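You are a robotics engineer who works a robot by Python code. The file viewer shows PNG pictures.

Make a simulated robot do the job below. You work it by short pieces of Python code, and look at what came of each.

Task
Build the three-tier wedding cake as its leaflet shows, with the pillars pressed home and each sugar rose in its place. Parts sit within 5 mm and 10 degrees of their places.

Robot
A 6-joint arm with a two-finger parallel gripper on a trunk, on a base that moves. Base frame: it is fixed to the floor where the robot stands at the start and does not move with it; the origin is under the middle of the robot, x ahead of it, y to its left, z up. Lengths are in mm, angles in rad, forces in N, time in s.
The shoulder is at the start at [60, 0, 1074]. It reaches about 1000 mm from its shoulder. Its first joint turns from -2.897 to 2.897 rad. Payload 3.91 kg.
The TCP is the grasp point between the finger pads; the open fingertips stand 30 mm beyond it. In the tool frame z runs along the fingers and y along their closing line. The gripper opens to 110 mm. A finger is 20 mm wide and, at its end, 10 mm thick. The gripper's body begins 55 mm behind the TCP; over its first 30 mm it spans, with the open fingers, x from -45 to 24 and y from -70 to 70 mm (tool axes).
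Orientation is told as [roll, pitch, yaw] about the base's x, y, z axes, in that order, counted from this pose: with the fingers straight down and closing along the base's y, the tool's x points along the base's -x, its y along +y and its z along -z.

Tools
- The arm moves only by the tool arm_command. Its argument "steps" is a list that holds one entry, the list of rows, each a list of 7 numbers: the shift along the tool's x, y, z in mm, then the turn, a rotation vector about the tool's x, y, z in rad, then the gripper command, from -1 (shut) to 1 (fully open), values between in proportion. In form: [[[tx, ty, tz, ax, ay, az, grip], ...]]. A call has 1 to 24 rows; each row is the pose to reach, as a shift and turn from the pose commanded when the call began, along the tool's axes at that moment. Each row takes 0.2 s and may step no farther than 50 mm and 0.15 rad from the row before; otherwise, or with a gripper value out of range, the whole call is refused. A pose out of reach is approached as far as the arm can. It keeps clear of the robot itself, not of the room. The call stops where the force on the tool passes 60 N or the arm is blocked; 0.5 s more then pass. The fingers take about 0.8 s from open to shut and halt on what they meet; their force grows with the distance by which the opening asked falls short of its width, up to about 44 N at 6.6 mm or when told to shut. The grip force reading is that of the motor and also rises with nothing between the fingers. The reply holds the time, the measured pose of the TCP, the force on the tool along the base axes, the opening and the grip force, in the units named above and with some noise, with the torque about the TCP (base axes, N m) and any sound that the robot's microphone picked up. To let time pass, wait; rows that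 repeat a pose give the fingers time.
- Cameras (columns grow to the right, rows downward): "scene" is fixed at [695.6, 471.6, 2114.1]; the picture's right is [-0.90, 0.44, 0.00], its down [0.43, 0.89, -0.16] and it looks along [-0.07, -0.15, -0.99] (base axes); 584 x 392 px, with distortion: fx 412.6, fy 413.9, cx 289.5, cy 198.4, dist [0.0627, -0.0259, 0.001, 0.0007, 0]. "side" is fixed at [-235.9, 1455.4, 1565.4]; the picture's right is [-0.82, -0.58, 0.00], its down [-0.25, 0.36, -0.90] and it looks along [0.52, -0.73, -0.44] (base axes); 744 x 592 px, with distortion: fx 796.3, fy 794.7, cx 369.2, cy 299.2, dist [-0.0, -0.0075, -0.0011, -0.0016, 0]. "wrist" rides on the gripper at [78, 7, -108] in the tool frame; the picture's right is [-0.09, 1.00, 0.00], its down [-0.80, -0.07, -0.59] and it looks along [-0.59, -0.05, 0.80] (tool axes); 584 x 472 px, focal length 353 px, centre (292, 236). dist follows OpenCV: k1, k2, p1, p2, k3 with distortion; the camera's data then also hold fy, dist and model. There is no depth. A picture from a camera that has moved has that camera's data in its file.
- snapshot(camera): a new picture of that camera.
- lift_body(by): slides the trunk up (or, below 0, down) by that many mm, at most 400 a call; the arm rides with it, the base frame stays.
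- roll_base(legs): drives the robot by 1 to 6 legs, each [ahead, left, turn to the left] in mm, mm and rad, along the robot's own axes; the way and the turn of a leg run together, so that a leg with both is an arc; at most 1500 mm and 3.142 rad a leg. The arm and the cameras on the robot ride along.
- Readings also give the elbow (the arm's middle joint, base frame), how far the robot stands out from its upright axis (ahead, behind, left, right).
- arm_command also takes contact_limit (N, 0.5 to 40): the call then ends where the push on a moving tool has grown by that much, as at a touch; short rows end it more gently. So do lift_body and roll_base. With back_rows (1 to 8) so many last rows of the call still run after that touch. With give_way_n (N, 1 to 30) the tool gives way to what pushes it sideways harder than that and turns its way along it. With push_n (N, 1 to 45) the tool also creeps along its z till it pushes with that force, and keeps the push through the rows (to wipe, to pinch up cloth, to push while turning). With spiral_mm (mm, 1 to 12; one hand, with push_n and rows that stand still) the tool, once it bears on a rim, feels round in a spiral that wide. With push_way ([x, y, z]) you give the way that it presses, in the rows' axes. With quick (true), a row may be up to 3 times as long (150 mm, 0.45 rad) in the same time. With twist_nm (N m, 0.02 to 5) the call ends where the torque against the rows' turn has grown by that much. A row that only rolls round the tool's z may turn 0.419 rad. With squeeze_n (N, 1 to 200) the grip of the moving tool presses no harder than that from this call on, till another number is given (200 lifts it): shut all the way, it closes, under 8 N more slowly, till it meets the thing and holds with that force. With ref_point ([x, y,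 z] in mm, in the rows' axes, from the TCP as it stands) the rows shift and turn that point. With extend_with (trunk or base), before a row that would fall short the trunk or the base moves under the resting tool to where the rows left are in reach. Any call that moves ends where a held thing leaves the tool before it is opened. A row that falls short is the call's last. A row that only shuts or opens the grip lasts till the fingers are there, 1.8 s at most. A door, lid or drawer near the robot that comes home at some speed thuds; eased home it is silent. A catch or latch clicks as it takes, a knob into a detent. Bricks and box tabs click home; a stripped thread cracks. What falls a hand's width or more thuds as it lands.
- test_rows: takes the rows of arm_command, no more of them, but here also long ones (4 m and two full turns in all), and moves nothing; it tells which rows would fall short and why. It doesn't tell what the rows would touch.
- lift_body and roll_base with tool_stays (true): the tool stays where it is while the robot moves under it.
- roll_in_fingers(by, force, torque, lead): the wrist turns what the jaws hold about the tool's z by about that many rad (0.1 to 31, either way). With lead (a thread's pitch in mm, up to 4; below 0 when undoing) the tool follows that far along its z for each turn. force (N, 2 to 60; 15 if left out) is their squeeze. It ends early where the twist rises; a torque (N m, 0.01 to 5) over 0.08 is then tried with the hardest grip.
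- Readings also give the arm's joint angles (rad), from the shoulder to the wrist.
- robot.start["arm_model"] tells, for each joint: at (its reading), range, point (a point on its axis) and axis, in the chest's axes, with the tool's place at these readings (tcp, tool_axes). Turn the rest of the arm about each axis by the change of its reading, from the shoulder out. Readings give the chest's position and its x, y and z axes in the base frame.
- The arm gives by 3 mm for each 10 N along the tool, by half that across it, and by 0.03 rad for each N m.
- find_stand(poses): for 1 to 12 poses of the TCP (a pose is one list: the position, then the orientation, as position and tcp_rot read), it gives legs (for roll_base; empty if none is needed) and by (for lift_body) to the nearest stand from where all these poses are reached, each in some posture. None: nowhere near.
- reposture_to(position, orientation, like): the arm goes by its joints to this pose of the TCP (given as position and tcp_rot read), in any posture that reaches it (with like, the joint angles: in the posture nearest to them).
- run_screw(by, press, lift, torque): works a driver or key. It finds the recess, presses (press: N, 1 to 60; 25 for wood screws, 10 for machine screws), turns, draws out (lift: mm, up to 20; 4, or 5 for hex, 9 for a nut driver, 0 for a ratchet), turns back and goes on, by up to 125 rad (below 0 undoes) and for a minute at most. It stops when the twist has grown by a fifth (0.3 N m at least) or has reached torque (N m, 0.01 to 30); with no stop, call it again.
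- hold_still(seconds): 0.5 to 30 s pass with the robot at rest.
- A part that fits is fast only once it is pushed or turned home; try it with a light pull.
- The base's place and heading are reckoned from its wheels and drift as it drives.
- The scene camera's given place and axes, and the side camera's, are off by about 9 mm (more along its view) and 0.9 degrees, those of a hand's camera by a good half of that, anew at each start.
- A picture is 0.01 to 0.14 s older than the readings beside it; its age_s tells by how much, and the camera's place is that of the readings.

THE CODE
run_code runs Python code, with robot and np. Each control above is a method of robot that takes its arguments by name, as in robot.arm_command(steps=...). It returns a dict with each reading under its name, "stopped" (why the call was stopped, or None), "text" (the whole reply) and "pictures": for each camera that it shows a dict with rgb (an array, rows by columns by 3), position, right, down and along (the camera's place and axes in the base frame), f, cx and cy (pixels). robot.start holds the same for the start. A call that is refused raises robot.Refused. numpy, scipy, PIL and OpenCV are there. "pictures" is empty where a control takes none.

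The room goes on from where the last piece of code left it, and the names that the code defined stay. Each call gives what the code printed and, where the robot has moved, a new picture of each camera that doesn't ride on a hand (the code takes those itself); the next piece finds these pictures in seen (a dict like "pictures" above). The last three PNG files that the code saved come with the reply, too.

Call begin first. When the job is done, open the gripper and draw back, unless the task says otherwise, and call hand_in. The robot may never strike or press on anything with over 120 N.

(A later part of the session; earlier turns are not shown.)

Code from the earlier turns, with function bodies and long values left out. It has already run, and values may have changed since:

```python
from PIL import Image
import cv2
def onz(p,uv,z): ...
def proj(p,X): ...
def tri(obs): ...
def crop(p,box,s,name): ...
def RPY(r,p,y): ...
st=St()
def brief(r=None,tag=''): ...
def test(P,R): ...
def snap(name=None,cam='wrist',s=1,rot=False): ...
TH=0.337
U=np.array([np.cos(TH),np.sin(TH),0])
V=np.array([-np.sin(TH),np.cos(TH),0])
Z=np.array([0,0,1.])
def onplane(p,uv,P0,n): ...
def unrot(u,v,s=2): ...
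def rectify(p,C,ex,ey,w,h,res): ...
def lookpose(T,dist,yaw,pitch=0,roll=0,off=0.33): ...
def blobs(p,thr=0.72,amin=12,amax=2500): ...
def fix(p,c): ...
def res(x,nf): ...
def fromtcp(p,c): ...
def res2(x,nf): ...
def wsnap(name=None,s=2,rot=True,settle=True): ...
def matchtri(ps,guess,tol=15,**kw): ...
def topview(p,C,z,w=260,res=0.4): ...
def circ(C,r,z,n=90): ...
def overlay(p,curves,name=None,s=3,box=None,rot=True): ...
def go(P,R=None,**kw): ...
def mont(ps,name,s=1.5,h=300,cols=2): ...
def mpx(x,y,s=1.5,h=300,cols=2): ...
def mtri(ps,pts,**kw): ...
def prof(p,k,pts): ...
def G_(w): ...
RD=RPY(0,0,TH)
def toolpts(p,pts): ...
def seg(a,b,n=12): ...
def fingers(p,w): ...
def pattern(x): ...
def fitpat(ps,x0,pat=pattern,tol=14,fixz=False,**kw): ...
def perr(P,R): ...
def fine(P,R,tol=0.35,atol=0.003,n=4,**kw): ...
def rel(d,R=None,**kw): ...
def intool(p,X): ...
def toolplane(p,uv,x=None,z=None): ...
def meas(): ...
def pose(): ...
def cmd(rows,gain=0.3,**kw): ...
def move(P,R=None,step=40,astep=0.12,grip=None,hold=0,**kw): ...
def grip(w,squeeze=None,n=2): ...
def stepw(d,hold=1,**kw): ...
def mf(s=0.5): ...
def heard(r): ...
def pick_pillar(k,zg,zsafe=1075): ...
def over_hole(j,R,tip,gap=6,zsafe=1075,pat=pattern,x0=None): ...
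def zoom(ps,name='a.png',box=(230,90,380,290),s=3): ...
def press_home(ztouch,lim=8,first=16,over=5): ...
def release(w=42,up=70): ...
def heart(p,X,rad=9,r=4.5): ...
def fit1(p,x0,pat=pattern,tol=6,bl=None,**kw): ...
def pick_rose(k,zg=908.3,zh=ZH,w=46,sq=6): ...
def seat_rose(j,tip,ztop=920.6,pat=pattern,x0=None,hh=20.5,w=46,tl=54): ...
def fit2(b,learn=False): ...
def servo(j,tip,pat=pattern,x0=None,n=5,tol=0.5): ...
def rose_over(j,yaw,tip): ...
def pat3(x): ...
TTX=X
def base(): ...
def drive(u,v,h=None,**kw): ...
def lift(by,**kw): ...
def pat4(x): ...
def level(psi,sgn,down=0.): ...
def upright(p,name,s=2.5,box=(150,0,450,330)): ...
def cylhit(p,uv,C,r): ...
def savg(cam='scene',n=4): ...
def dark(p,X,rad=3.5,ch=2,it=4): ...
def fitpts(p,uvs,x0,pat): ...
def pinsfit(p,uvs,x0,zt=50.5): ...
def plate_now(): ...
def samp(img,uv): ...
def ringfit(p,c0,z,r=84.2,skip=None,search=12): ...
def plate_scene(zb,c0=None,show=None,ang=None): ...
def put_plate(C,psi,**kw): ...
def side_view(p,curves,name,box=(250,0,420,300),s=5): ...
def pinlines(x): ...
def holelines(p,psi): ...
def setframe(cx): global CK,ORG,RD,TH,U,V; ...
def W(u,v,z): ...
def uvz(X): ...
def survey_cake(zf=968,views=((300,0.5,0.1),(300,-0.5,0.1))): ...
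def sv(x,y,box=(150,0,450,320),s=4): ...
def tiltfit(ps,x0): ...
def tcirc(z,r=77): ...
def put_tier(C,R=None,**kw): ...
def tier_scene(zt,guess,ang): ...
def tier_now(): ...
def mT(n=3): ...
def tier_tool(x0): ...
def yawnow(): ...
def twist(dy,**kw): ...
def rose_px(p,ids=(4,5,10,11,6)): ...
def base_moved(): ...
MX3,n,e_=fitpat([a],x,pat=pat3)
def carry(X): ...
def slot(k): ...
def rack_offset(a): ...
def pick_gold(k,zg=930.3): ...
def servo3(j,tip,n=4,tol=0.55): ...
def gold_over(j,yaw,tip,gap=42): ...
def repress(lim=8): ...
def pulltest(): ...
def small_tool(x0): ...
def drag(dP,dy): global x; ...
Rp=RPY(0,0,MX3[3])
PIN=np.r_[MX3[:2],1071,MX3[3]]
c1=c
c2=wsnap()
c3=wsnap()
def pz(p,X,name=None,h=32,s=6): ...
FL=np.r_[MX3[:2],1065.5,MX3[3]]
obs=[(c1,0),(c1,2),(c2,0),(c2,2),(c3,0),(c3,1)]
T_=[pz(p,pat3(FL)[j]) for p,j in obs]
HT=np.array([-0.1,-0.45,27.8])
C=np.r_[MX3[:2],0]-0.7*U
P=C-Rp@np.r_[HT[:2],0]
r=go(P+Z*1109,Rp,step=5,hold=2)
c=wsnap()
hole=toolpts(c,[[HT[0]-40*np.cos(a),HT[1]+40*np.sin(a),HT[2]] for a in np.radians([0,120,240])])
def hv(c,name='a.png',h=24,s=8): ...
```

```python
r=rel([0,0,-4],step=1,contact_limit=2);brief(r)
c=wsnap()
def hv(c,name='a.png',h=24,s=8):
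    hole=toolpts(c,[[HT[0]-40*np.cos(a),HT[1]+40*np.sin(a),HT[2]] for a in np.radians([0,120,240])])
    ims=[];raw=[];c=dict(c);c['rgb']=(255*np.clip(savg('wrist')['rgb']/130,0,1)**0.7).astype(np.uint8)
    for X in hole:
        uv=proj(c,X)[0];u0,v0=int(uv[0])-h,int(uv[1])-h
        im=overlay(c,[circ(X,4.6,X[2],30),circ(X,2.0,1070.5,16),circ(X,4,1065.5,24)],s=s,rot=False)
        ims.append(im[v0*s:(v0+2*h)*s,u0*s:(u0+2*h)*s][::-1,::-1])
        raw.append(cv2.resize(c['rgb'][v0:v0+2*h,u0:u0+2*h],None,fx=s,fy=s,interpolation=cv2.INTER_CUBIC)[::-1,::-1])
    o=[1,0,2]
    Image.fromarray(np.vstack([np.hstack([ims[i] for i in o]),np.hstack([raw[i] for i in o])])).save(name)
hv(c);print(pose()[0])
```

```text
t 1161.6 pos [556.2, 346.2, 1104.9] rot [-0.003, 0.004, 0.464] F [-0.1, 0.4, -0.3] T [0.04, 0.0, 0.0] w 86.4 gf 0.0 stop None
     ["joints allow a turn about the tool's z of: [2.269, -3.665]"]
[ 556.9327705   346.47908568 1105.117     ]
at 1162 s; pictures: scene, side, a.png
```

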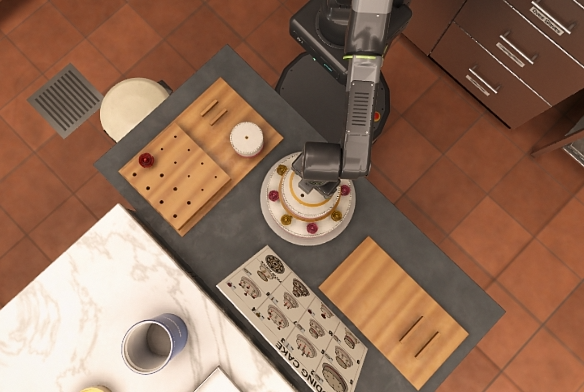

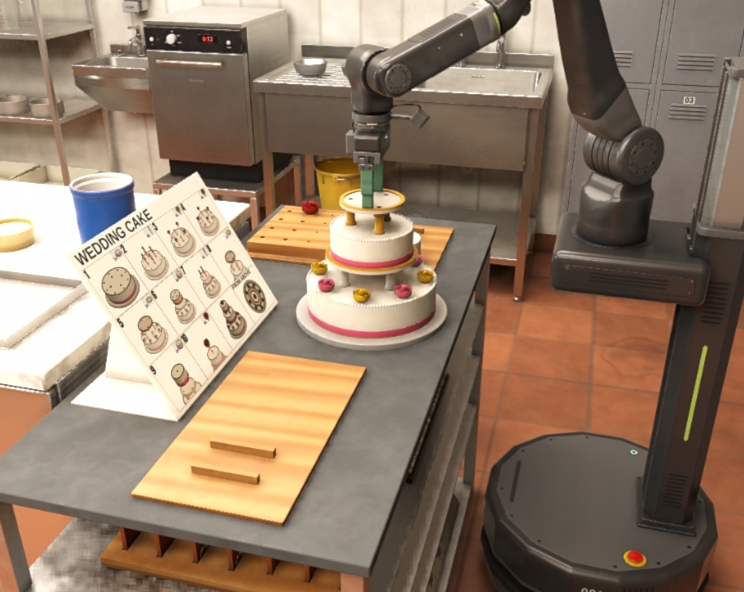

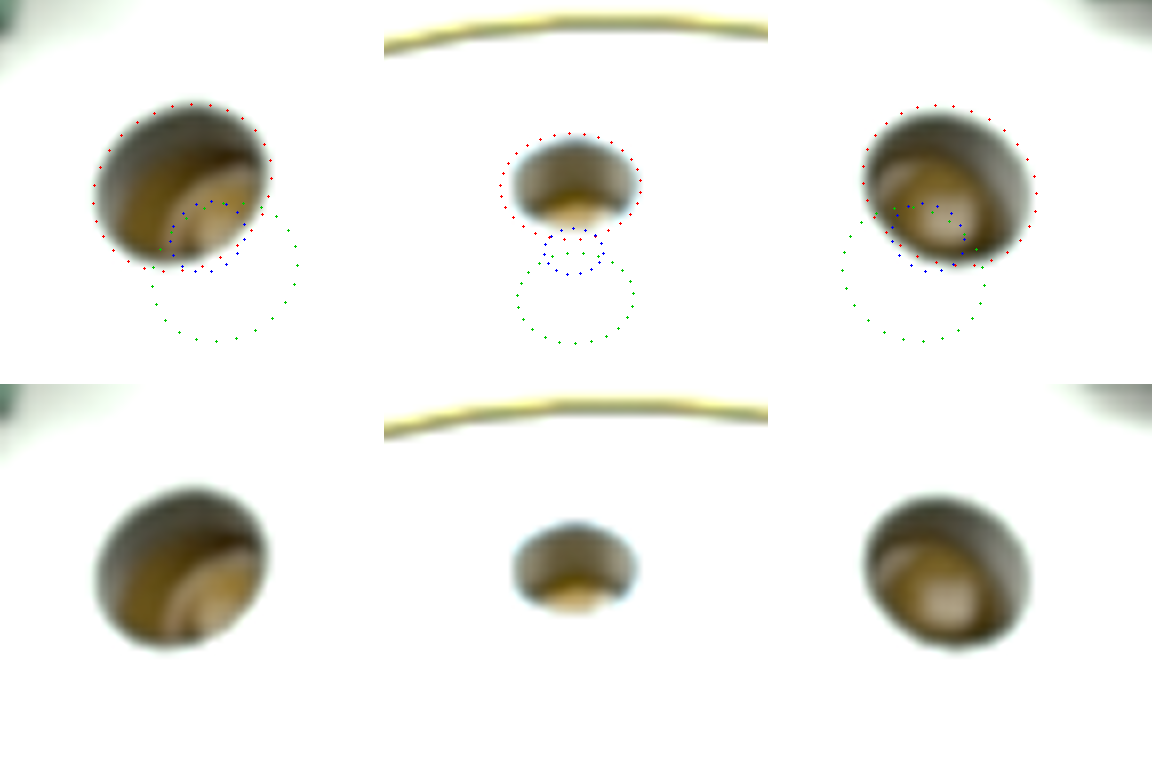

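```python
r=rel(1.2*U-0.5*V,hold=1)
r=rel([0,0,-3],step=0.8,contact_limit=2);brief(r);print(mf())
if not r['stopped']:
    r=rel([0,0,-5],step=0.6,contact_limit=2.5);brief(r);print(mf(),pose()[0])
c=wsnap();hv(c);overlay(c,[hole],'b.png',s=2)
crop(snap(cam='side'),(310,160,430,260),8,'c.png')
```

```text
t 1163.6 pos [556.7, 346.7, 1102.2] rot [-0.003, 0.004, 0.464] F [0.8, -0.8, -1.7] T [0.01, -0.01, 0.02] w 86.4 gf 0.1 stop None
     ["joints allow a turn about the tool's z of: [2.269, -3.665]"]
[ 0.38 -0.02 -0.99]
 t 1166.2 pos [557.0, 347.5, 1099.4] rot [-0.003, 0.002, 0.464] F [-0.4, -0.4, 0.1] T [0.01, -0.03, 0.0] w 86.4 gf 0.1 stop stopped in row 8: the force on the tool changed by as much as was asked; the commanded pose now lies on the row's line, as far along as the tool got
     ["joints allow a turn about the tool's z of: [2.269, -3.665]", "stopped in row 8: the force on the tool changed by as much as was asked; the commanded pose now lies on the row's line, as far along as the tool got"]
[-0.13 -0.43 -0.35] [ 557.   347.5 1099.4]
at 1167 s; pictures: scene, side, a.png, b.png, c.png
```

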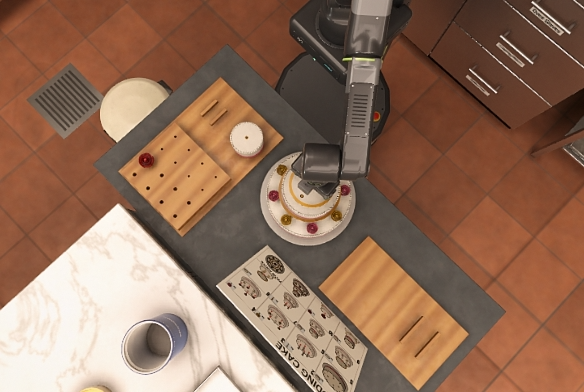

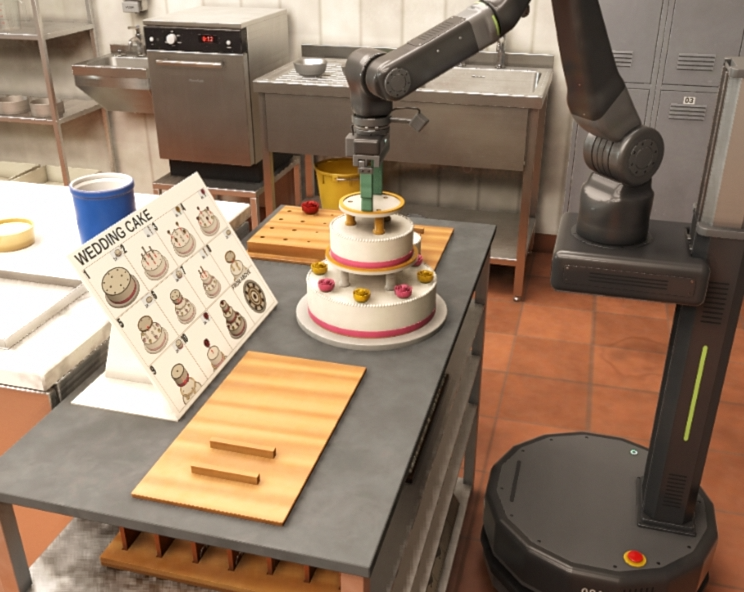

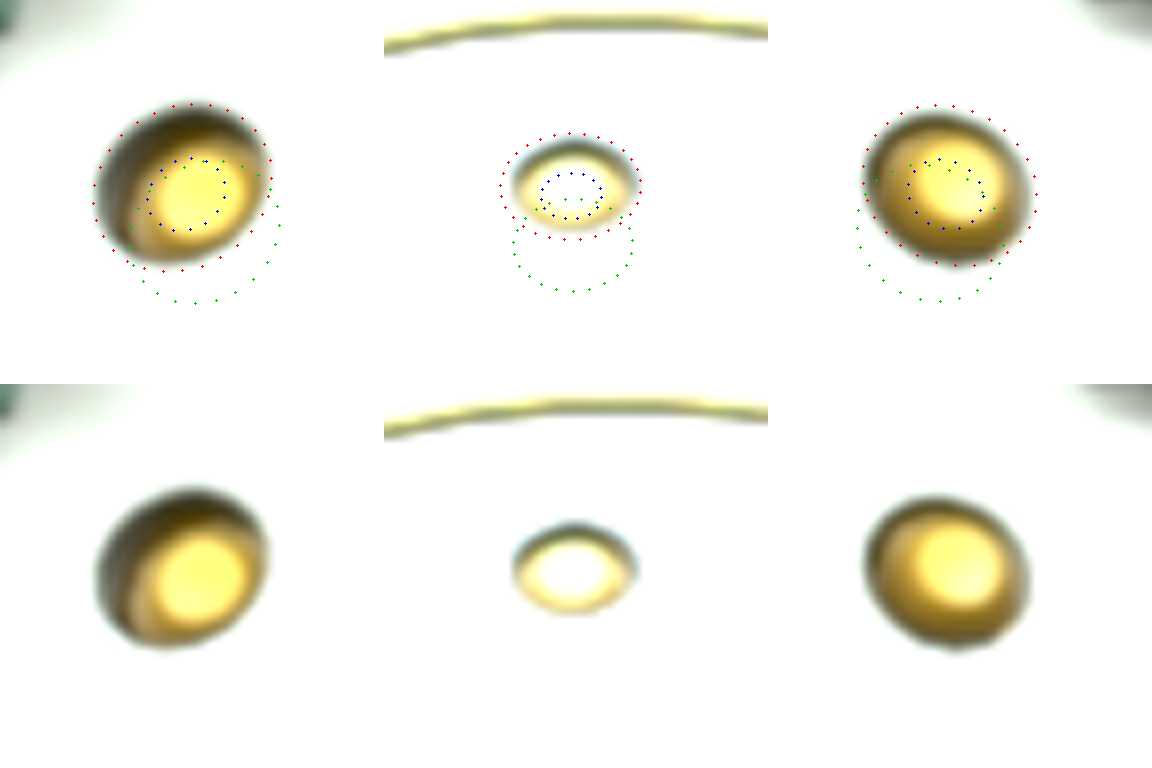

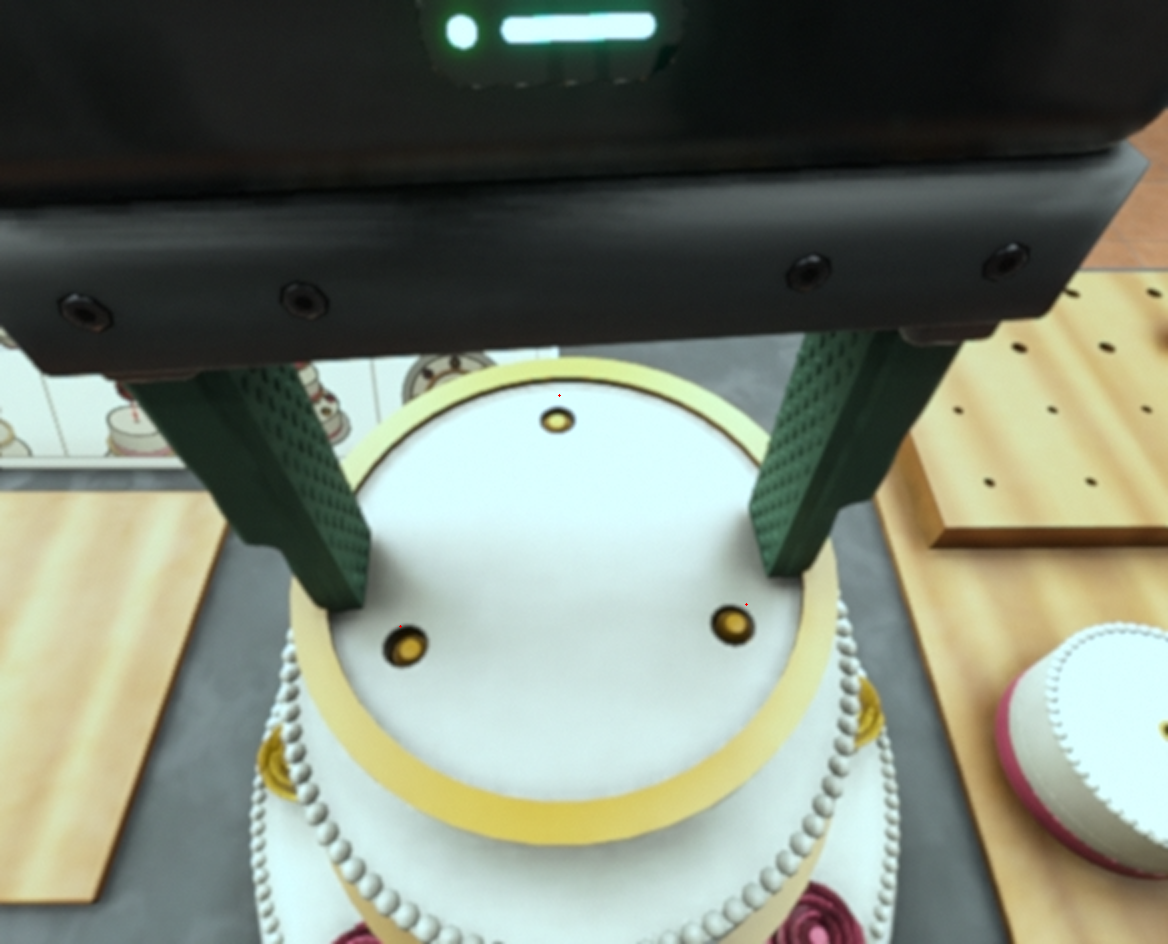

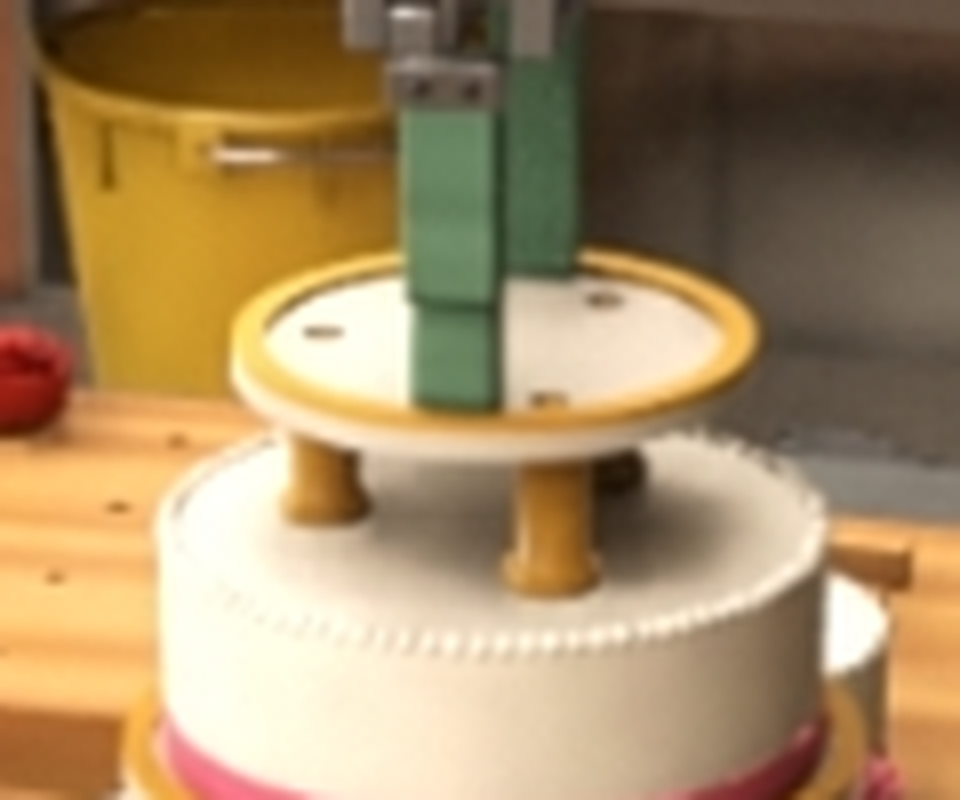

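```python
r=rel([0,0,-1.2],step=0.5,hold=2);print(r.get('mean force'),r['position'],heard(r))
r=rel([0,0,0.8],hold=2);print(r.get('mean force'),r['position'])
PS3=pose()[0]+pose()[1]@HT
r=grip(74,n=2);print(r['gripper_width'],heard(r))
r=rel([0,0,12],step=4,hold=1);print(r['force'],heard(r))
a=wsnap()
r=rel([0,0,70],step=20,hold=1);b=wsnap()
x0=np.r_[PS3,MX3[3]];print(uvz(PS3))
SP,n,e=fitpat([a,b],x0,pat=pat3,tol=8);print(uvz(SP[:3]),np.degrees(SP[3]-TH),n,e)
overlay(b,[pat3(SP),circ(SP,60,SP[2]+3),circ(SP,52.5,SP[2]+3)],'a.png',s=2)
crop(snap(cam='side'),(290,160,460,360),5,'c.png')
```

```text
[-0.77, 1.19, 5.03] [557.0, 347.2, 1099.3] []
[-0.75, 0.7, 2.32] [559.0, 346.3, 1100.3]
73.9 []
[-0.1, 0.0, 0.1] []
[ 634.7  119.  1071.6]
[ 636.4  118.  1070.7] 4.923546361460699 4 0.26221522236897565
at 1174 s; pictures: scene, side, a.png, c.png
```

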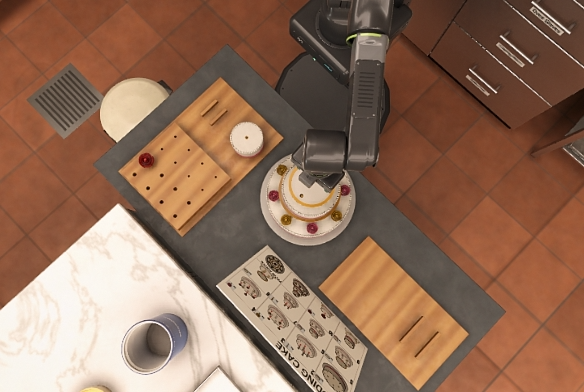

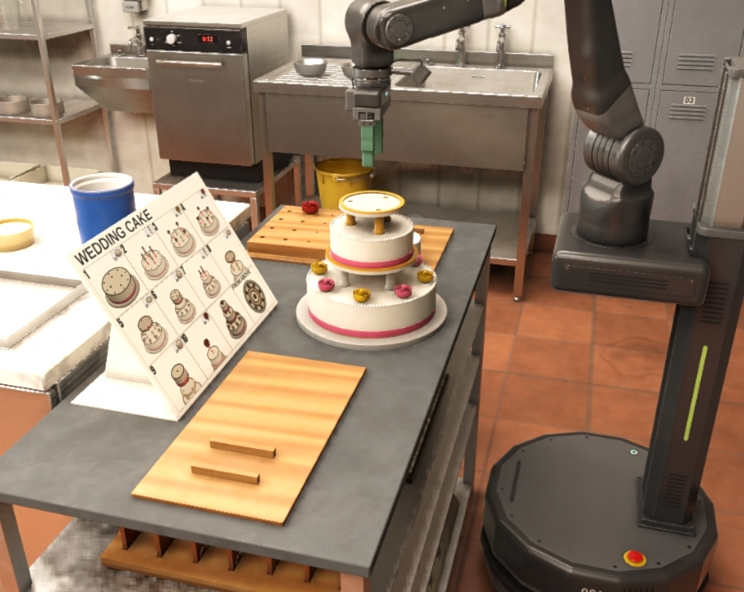

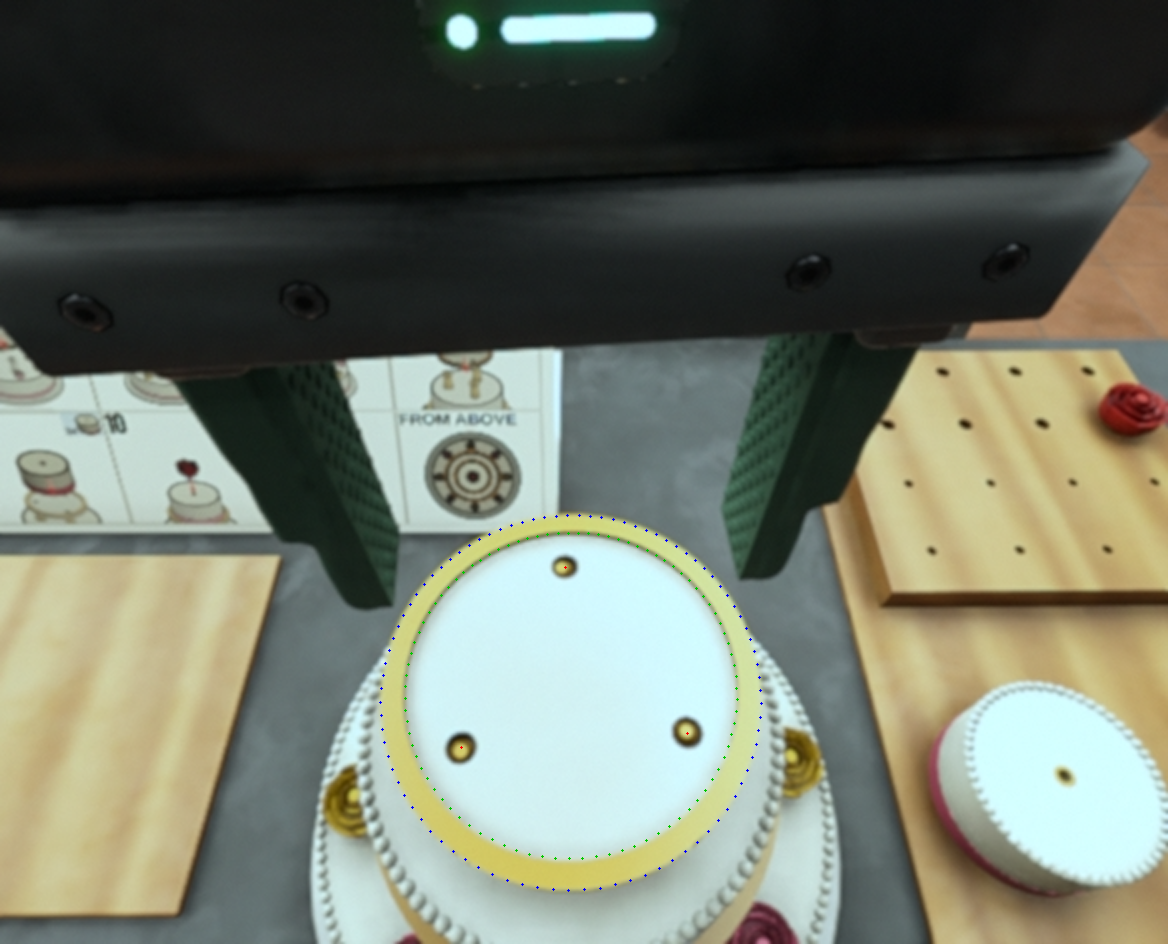

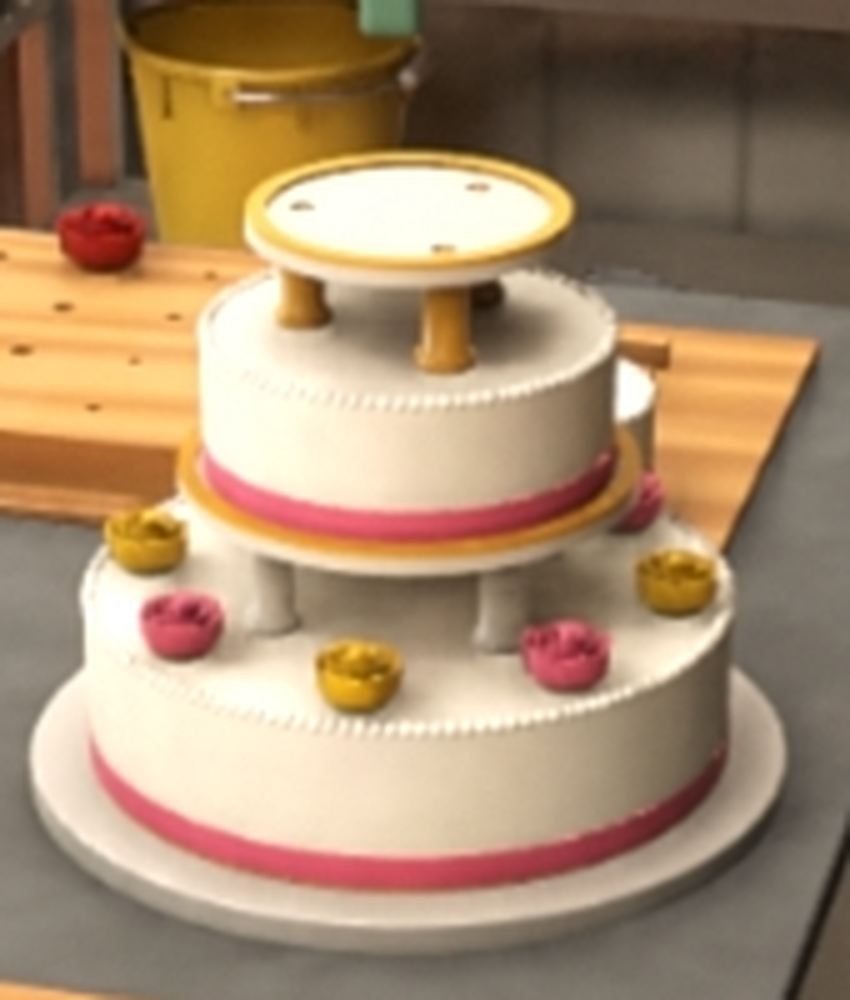

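```python
T0=carry(TTX);print(uvz(T0))
go(W(640,-140,1175),RD,grip=1.0)
ps=[]
go(W(645,-140,1030),RD,hold=1);ps.append(wsnap())
go(W(600,-140,990),RD,hold=1);ps.append(wsnap())
go(W(645,-140,965),RD,hold=1);ps.append(wsnap())
ob=[]
for p in ps:
    uv,w=dark(p,T0,rad=9,ch=0);ob.append((p,uv));print(uv,w)
X,e=tri(ob);print(uvz(X),e)
TT=X.copy()
ims=[overlay(p,[X[None],circ(X,50,X[2]),circ(X,50,848.5)],s=2) for p in ps]
Image.fromarray(ims[1]).save('a.png');Image.fromarray(ims[2]).save('b.png')
```

```text
[ 645.9 -138.1  898.2]
[300.0712019  127.72253074] 5042.0
[301.91687762 211.42917821] 4708.72
[299.82419077 163.33725528] 10025.640000000001
[ 650.  -139.9  897.7] [array([-0.6, -1.1]), array([ 0.9, -0.8]), array([-0.4,  2.3])]
at 1182 s; pictures: scene, side, a.png, b.png
```

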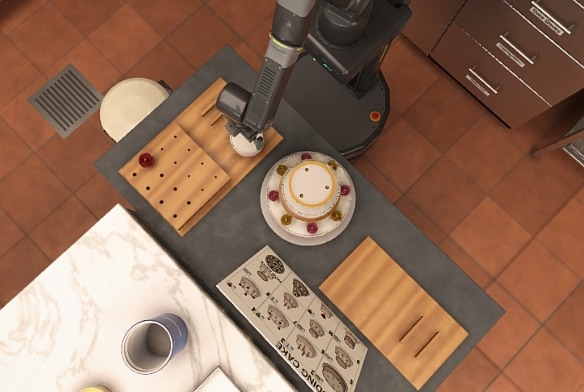

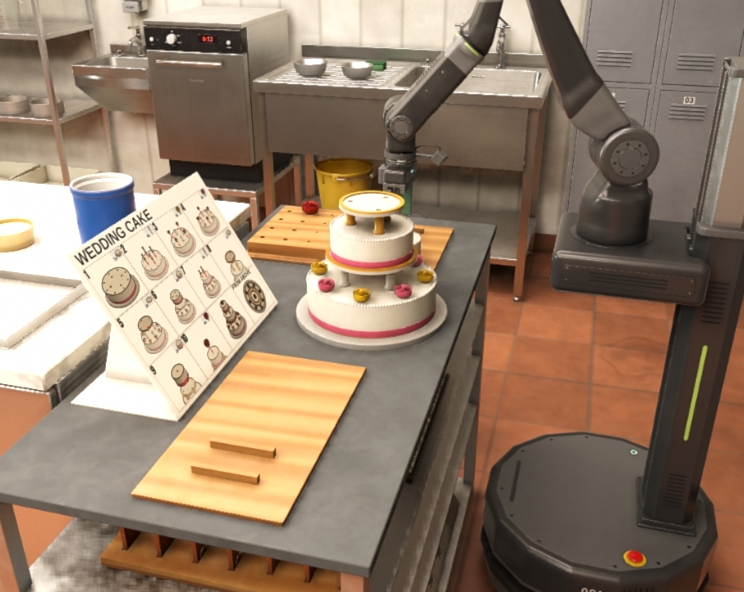

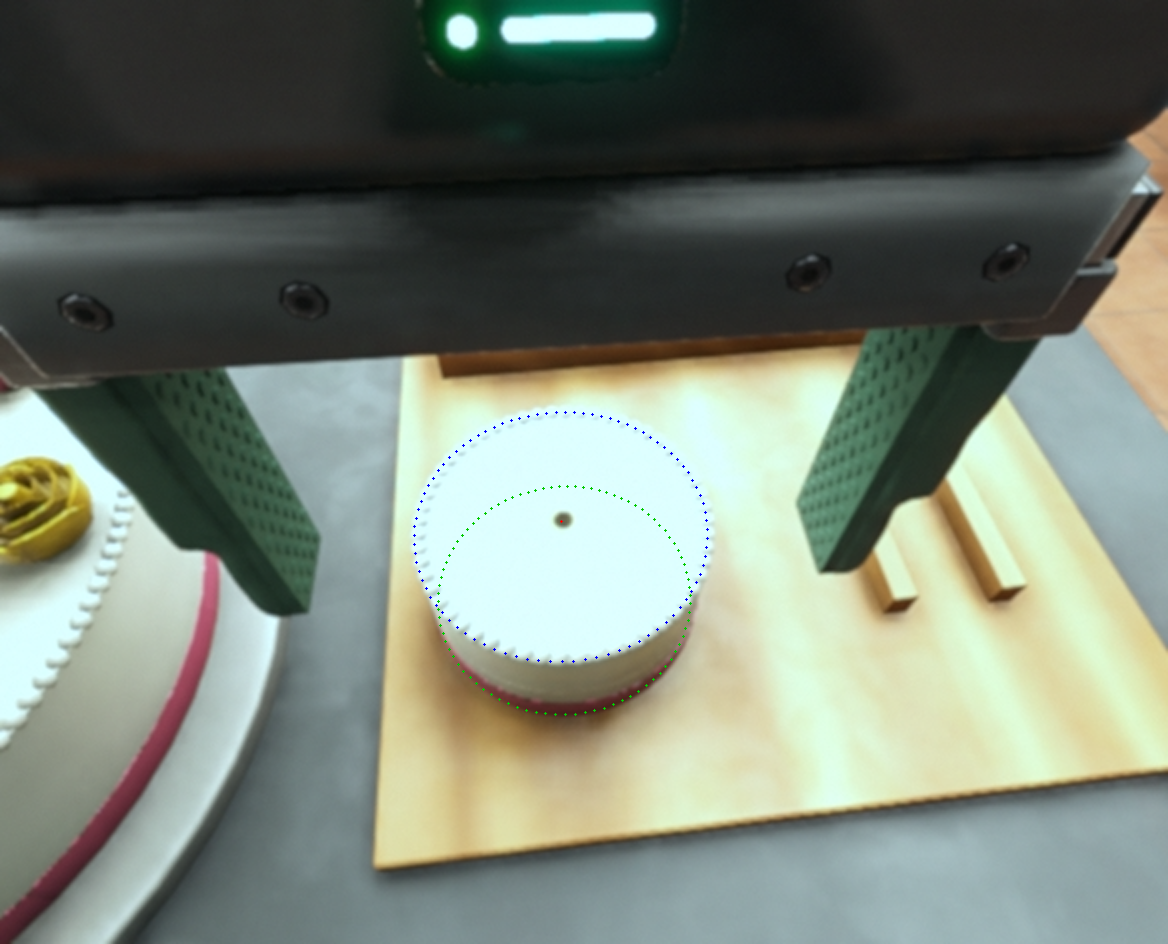

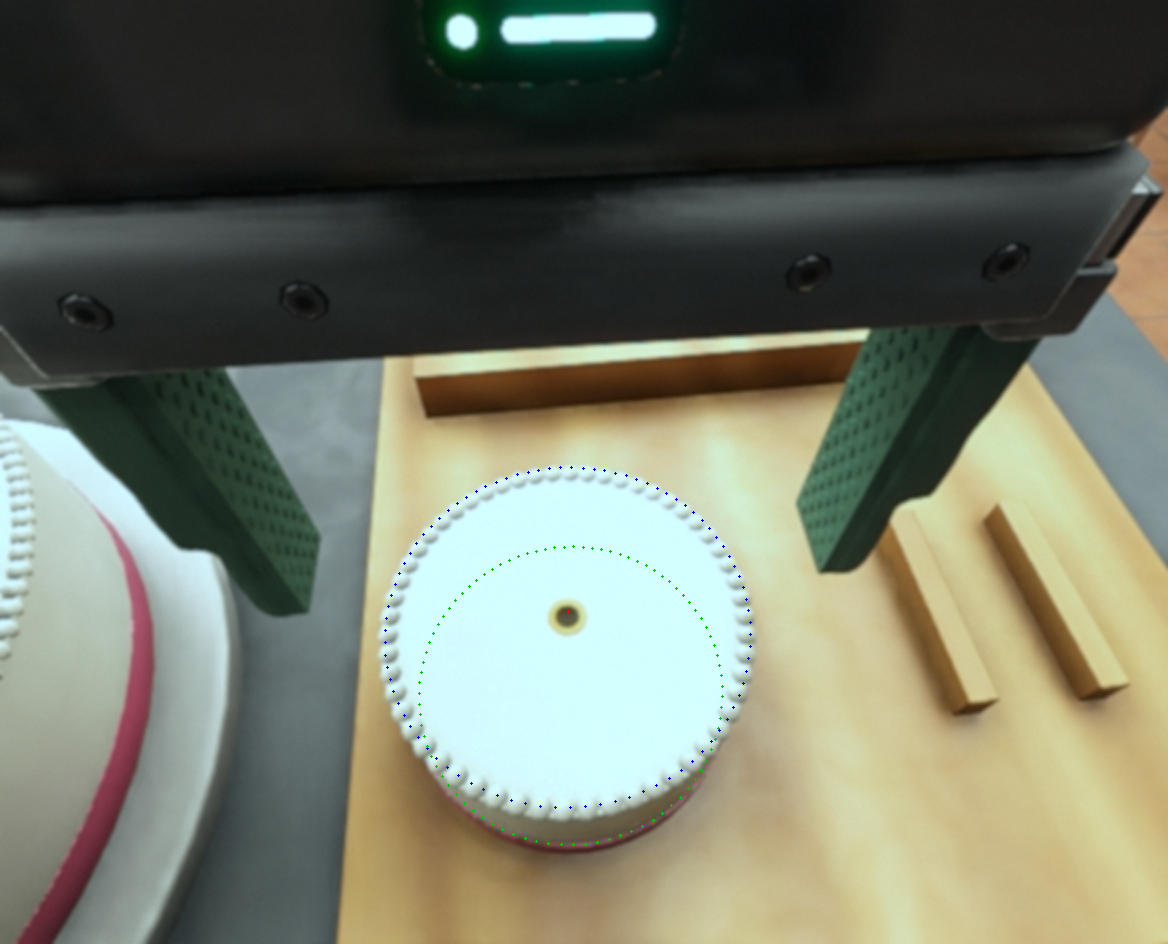

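```python
X=onz(ps[2],ob[2][1],902.);print(uvz(X),[uvz(onz(p,uv,902.)) for p,uv in ob])
go(np.r_[X[:2],938],RD,step=15,hold=1);a=wsnap()
uv,w=dark(a,X,rad=10,ch=0);X=onz(a,uv,902.);d=intool(a,X);print(uvz(X),d)
overlay(a,[X[None],circ(X,50,X[2]),circ(X,50,848.5)],'a.png',s=2)
P=pose()[0]+pose()[1]@np.r_[d[:2]-[0,-0.4],0]
r=move(np.r_[P[:2],915],RD,step=6,contact_limit=3);brief(r)
b=wsnap();uv2,w=dark(b,X,rad=12,ch=0);X2=onz(b,uv2,902.);print(uvz(X2),intool(b,X2),tri([(a,uv),(b,uv2)]+ob[1:]))
overlay(b,[X2[None],circ(X2,50,X[2]),circ(X2,50,848.5)],'b.png',s=2)
```

```text
[ 646.6 -139.5  902. ] [array([ 649.2, -139.5,  902. ]), array([ 647.8, -140.5,  902. ]), array([ 646.6, -139.5,  902. ])]
[ 646.  -144.4  902. ] [ 0.49938614 -4.87083637 35.79410574]
 t 1184.7 pos [662.9, 105.0, 915.1] rot [-0.001, -0.004, 0.368] F [-0.2, -0.7, 0.1] T [-0.02, 0.0, -0.01] w 109.6 gf 0.1 stop None
     ["joints allow a turn about the tool's z of: [2.793, -3.142]"]
[ 641.1 -148.   902. ] [ 4.70695206 -3.95523642 13.02554944] (array([658.99177104, 104.962991  , 908.01549446]), [array([ 2.4, -1.5]), array([12.7,  8.8]), array([-4. , -2.2]), array([-6.9, -2.7])])
at 1185 s; pictures: scene, side, a.png, b.png
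```

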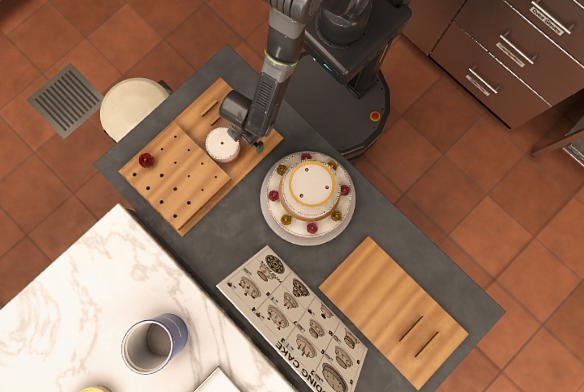

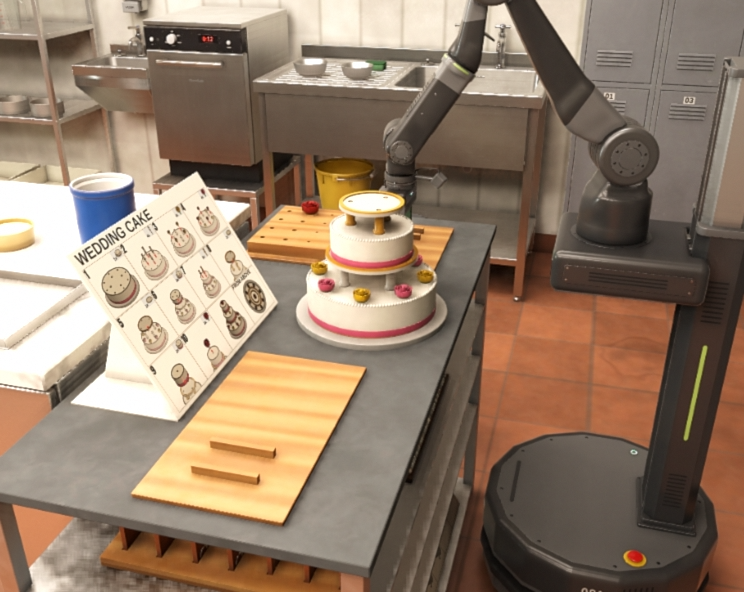

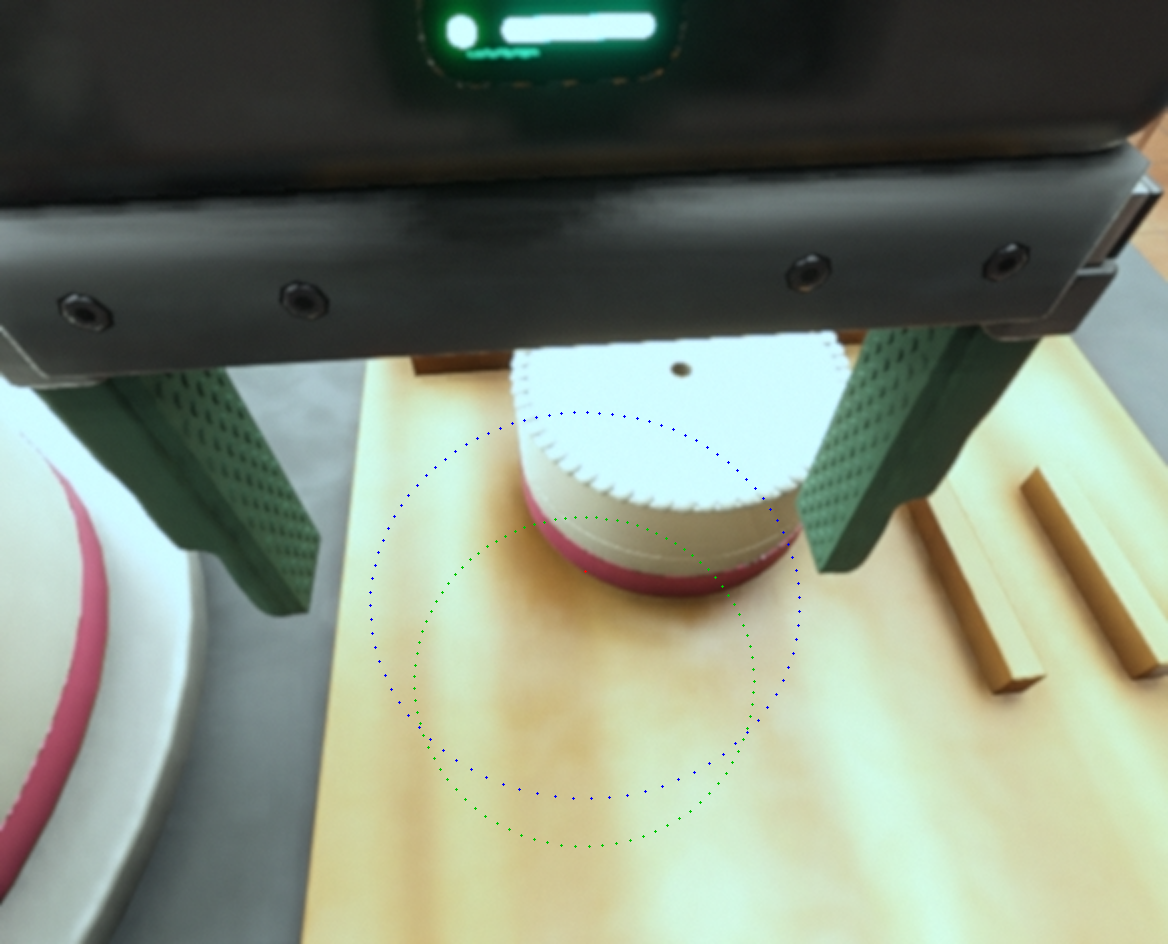

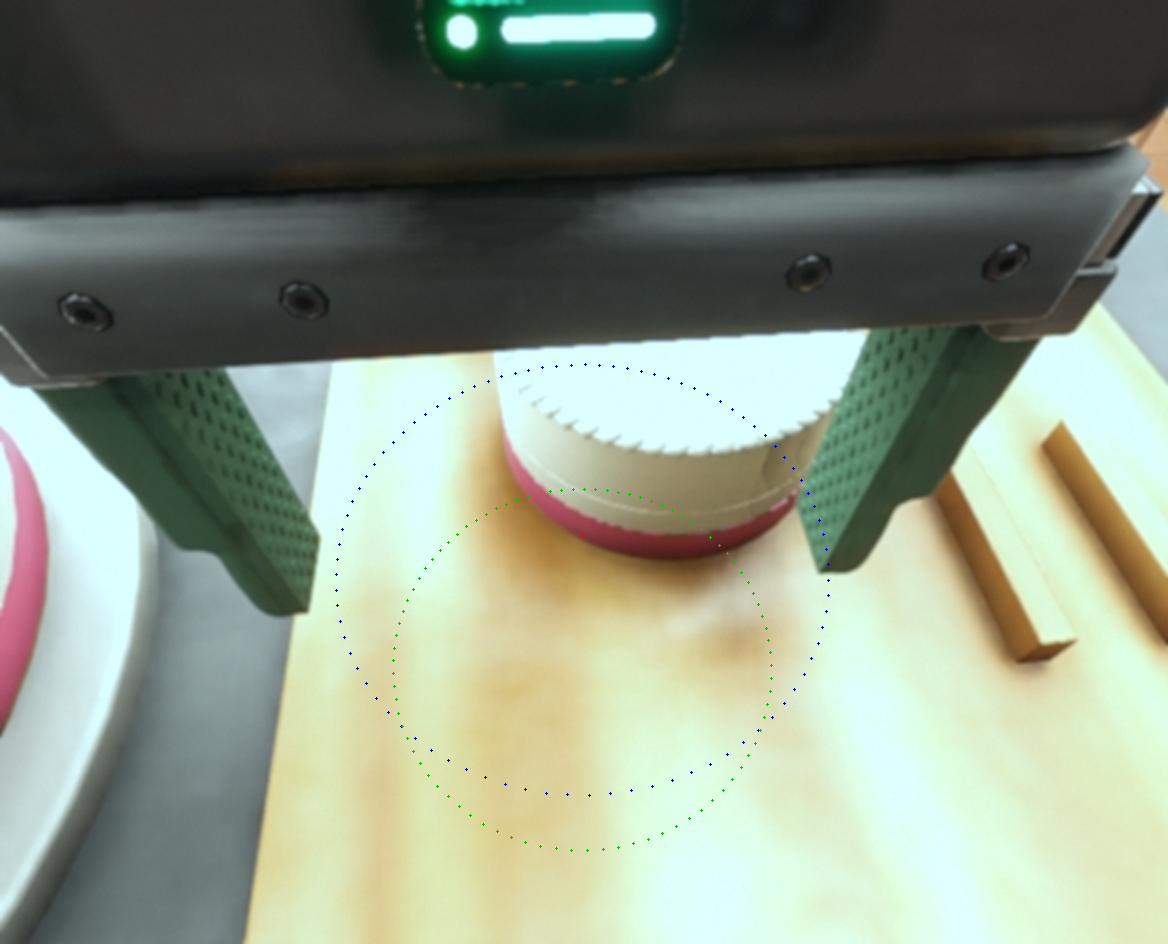

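```python
print(st.r['text'])
Xn=onz(a,unrot(681,369),902.);print(uvz(Xn))
r=rel([0,0,85],step=15);print(r['stopped'],heard(r),r['force'])
ps=[]
go(np.r_[Xn[:2],1030],RD,hold=1);ps.append(wsnap())
go(np.r_[Xn[:2],1000]-45*U,RD,hold=1);ps.append(wsnap())
ob=[]
for p in ps:
    uv,w=dark(p,Xn,rad=8,ch=0);ob.append((p,uv));print(uv,w,uvz(onz(p,uv,902.)))
X=np.mean([onz(p,uv,902.) for p,uv in ob],0)
overlay(ps[0],[X[None],circ(X,50,X[2]),circ(X,50,848.5)],'a.png',s=2);overlay(ps[1],[X[None],circ(X,50,X[2]),circ(X,50,848.5)],'b.png',s=2)
crop(snap(cam='scene'),(90,40,390,260),4,'c.png')
```

```text
clock: 1185.2
position: [662.8, 105.0, 915.1]
tcp_rot: [-0.001, -0.002, 0.368]
force: [1.0, -0.7, 0.1]
mean force: [0.03, -0.33, 0.05]
wrist_torque: [-0.04, 0.0, -0.01]
gripper_width: 109.6
grip_force: 0.1
joint angles: [-0.243, 0.827, 0.0, 1.717, -0.005, 0.593, 0.244]
elbow: [491.1, 66.8, 1446.0]
trunk travel left (down, up): [-534.0, 6.0]
robot x, y, heading: [203.6, -116.3, 0.365]
stands out: [554.0, 280.0, 280.0, 280.0]
chest position: [205.0, -115.1, 1119.2]
chest axes: [[0.9336, 0.3583, -0.0012], [-0.3583, 0.9336, -0.0004], [0.001, 0.0008, 1.0]]
[ 710.6 -177.7  902. ]
None [] [-0.1, 0.3, 0.1]
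[297.56895558 123.6833082 ] 7081.080000000001 [ 712.6 -178.4  902. ]
[301.45593898 198.99816836] 4913.639999999999 [ 710.6 -178.5  902. ]
at 1190 s; pictures: scene, side, a.png, b.png, c.png
```

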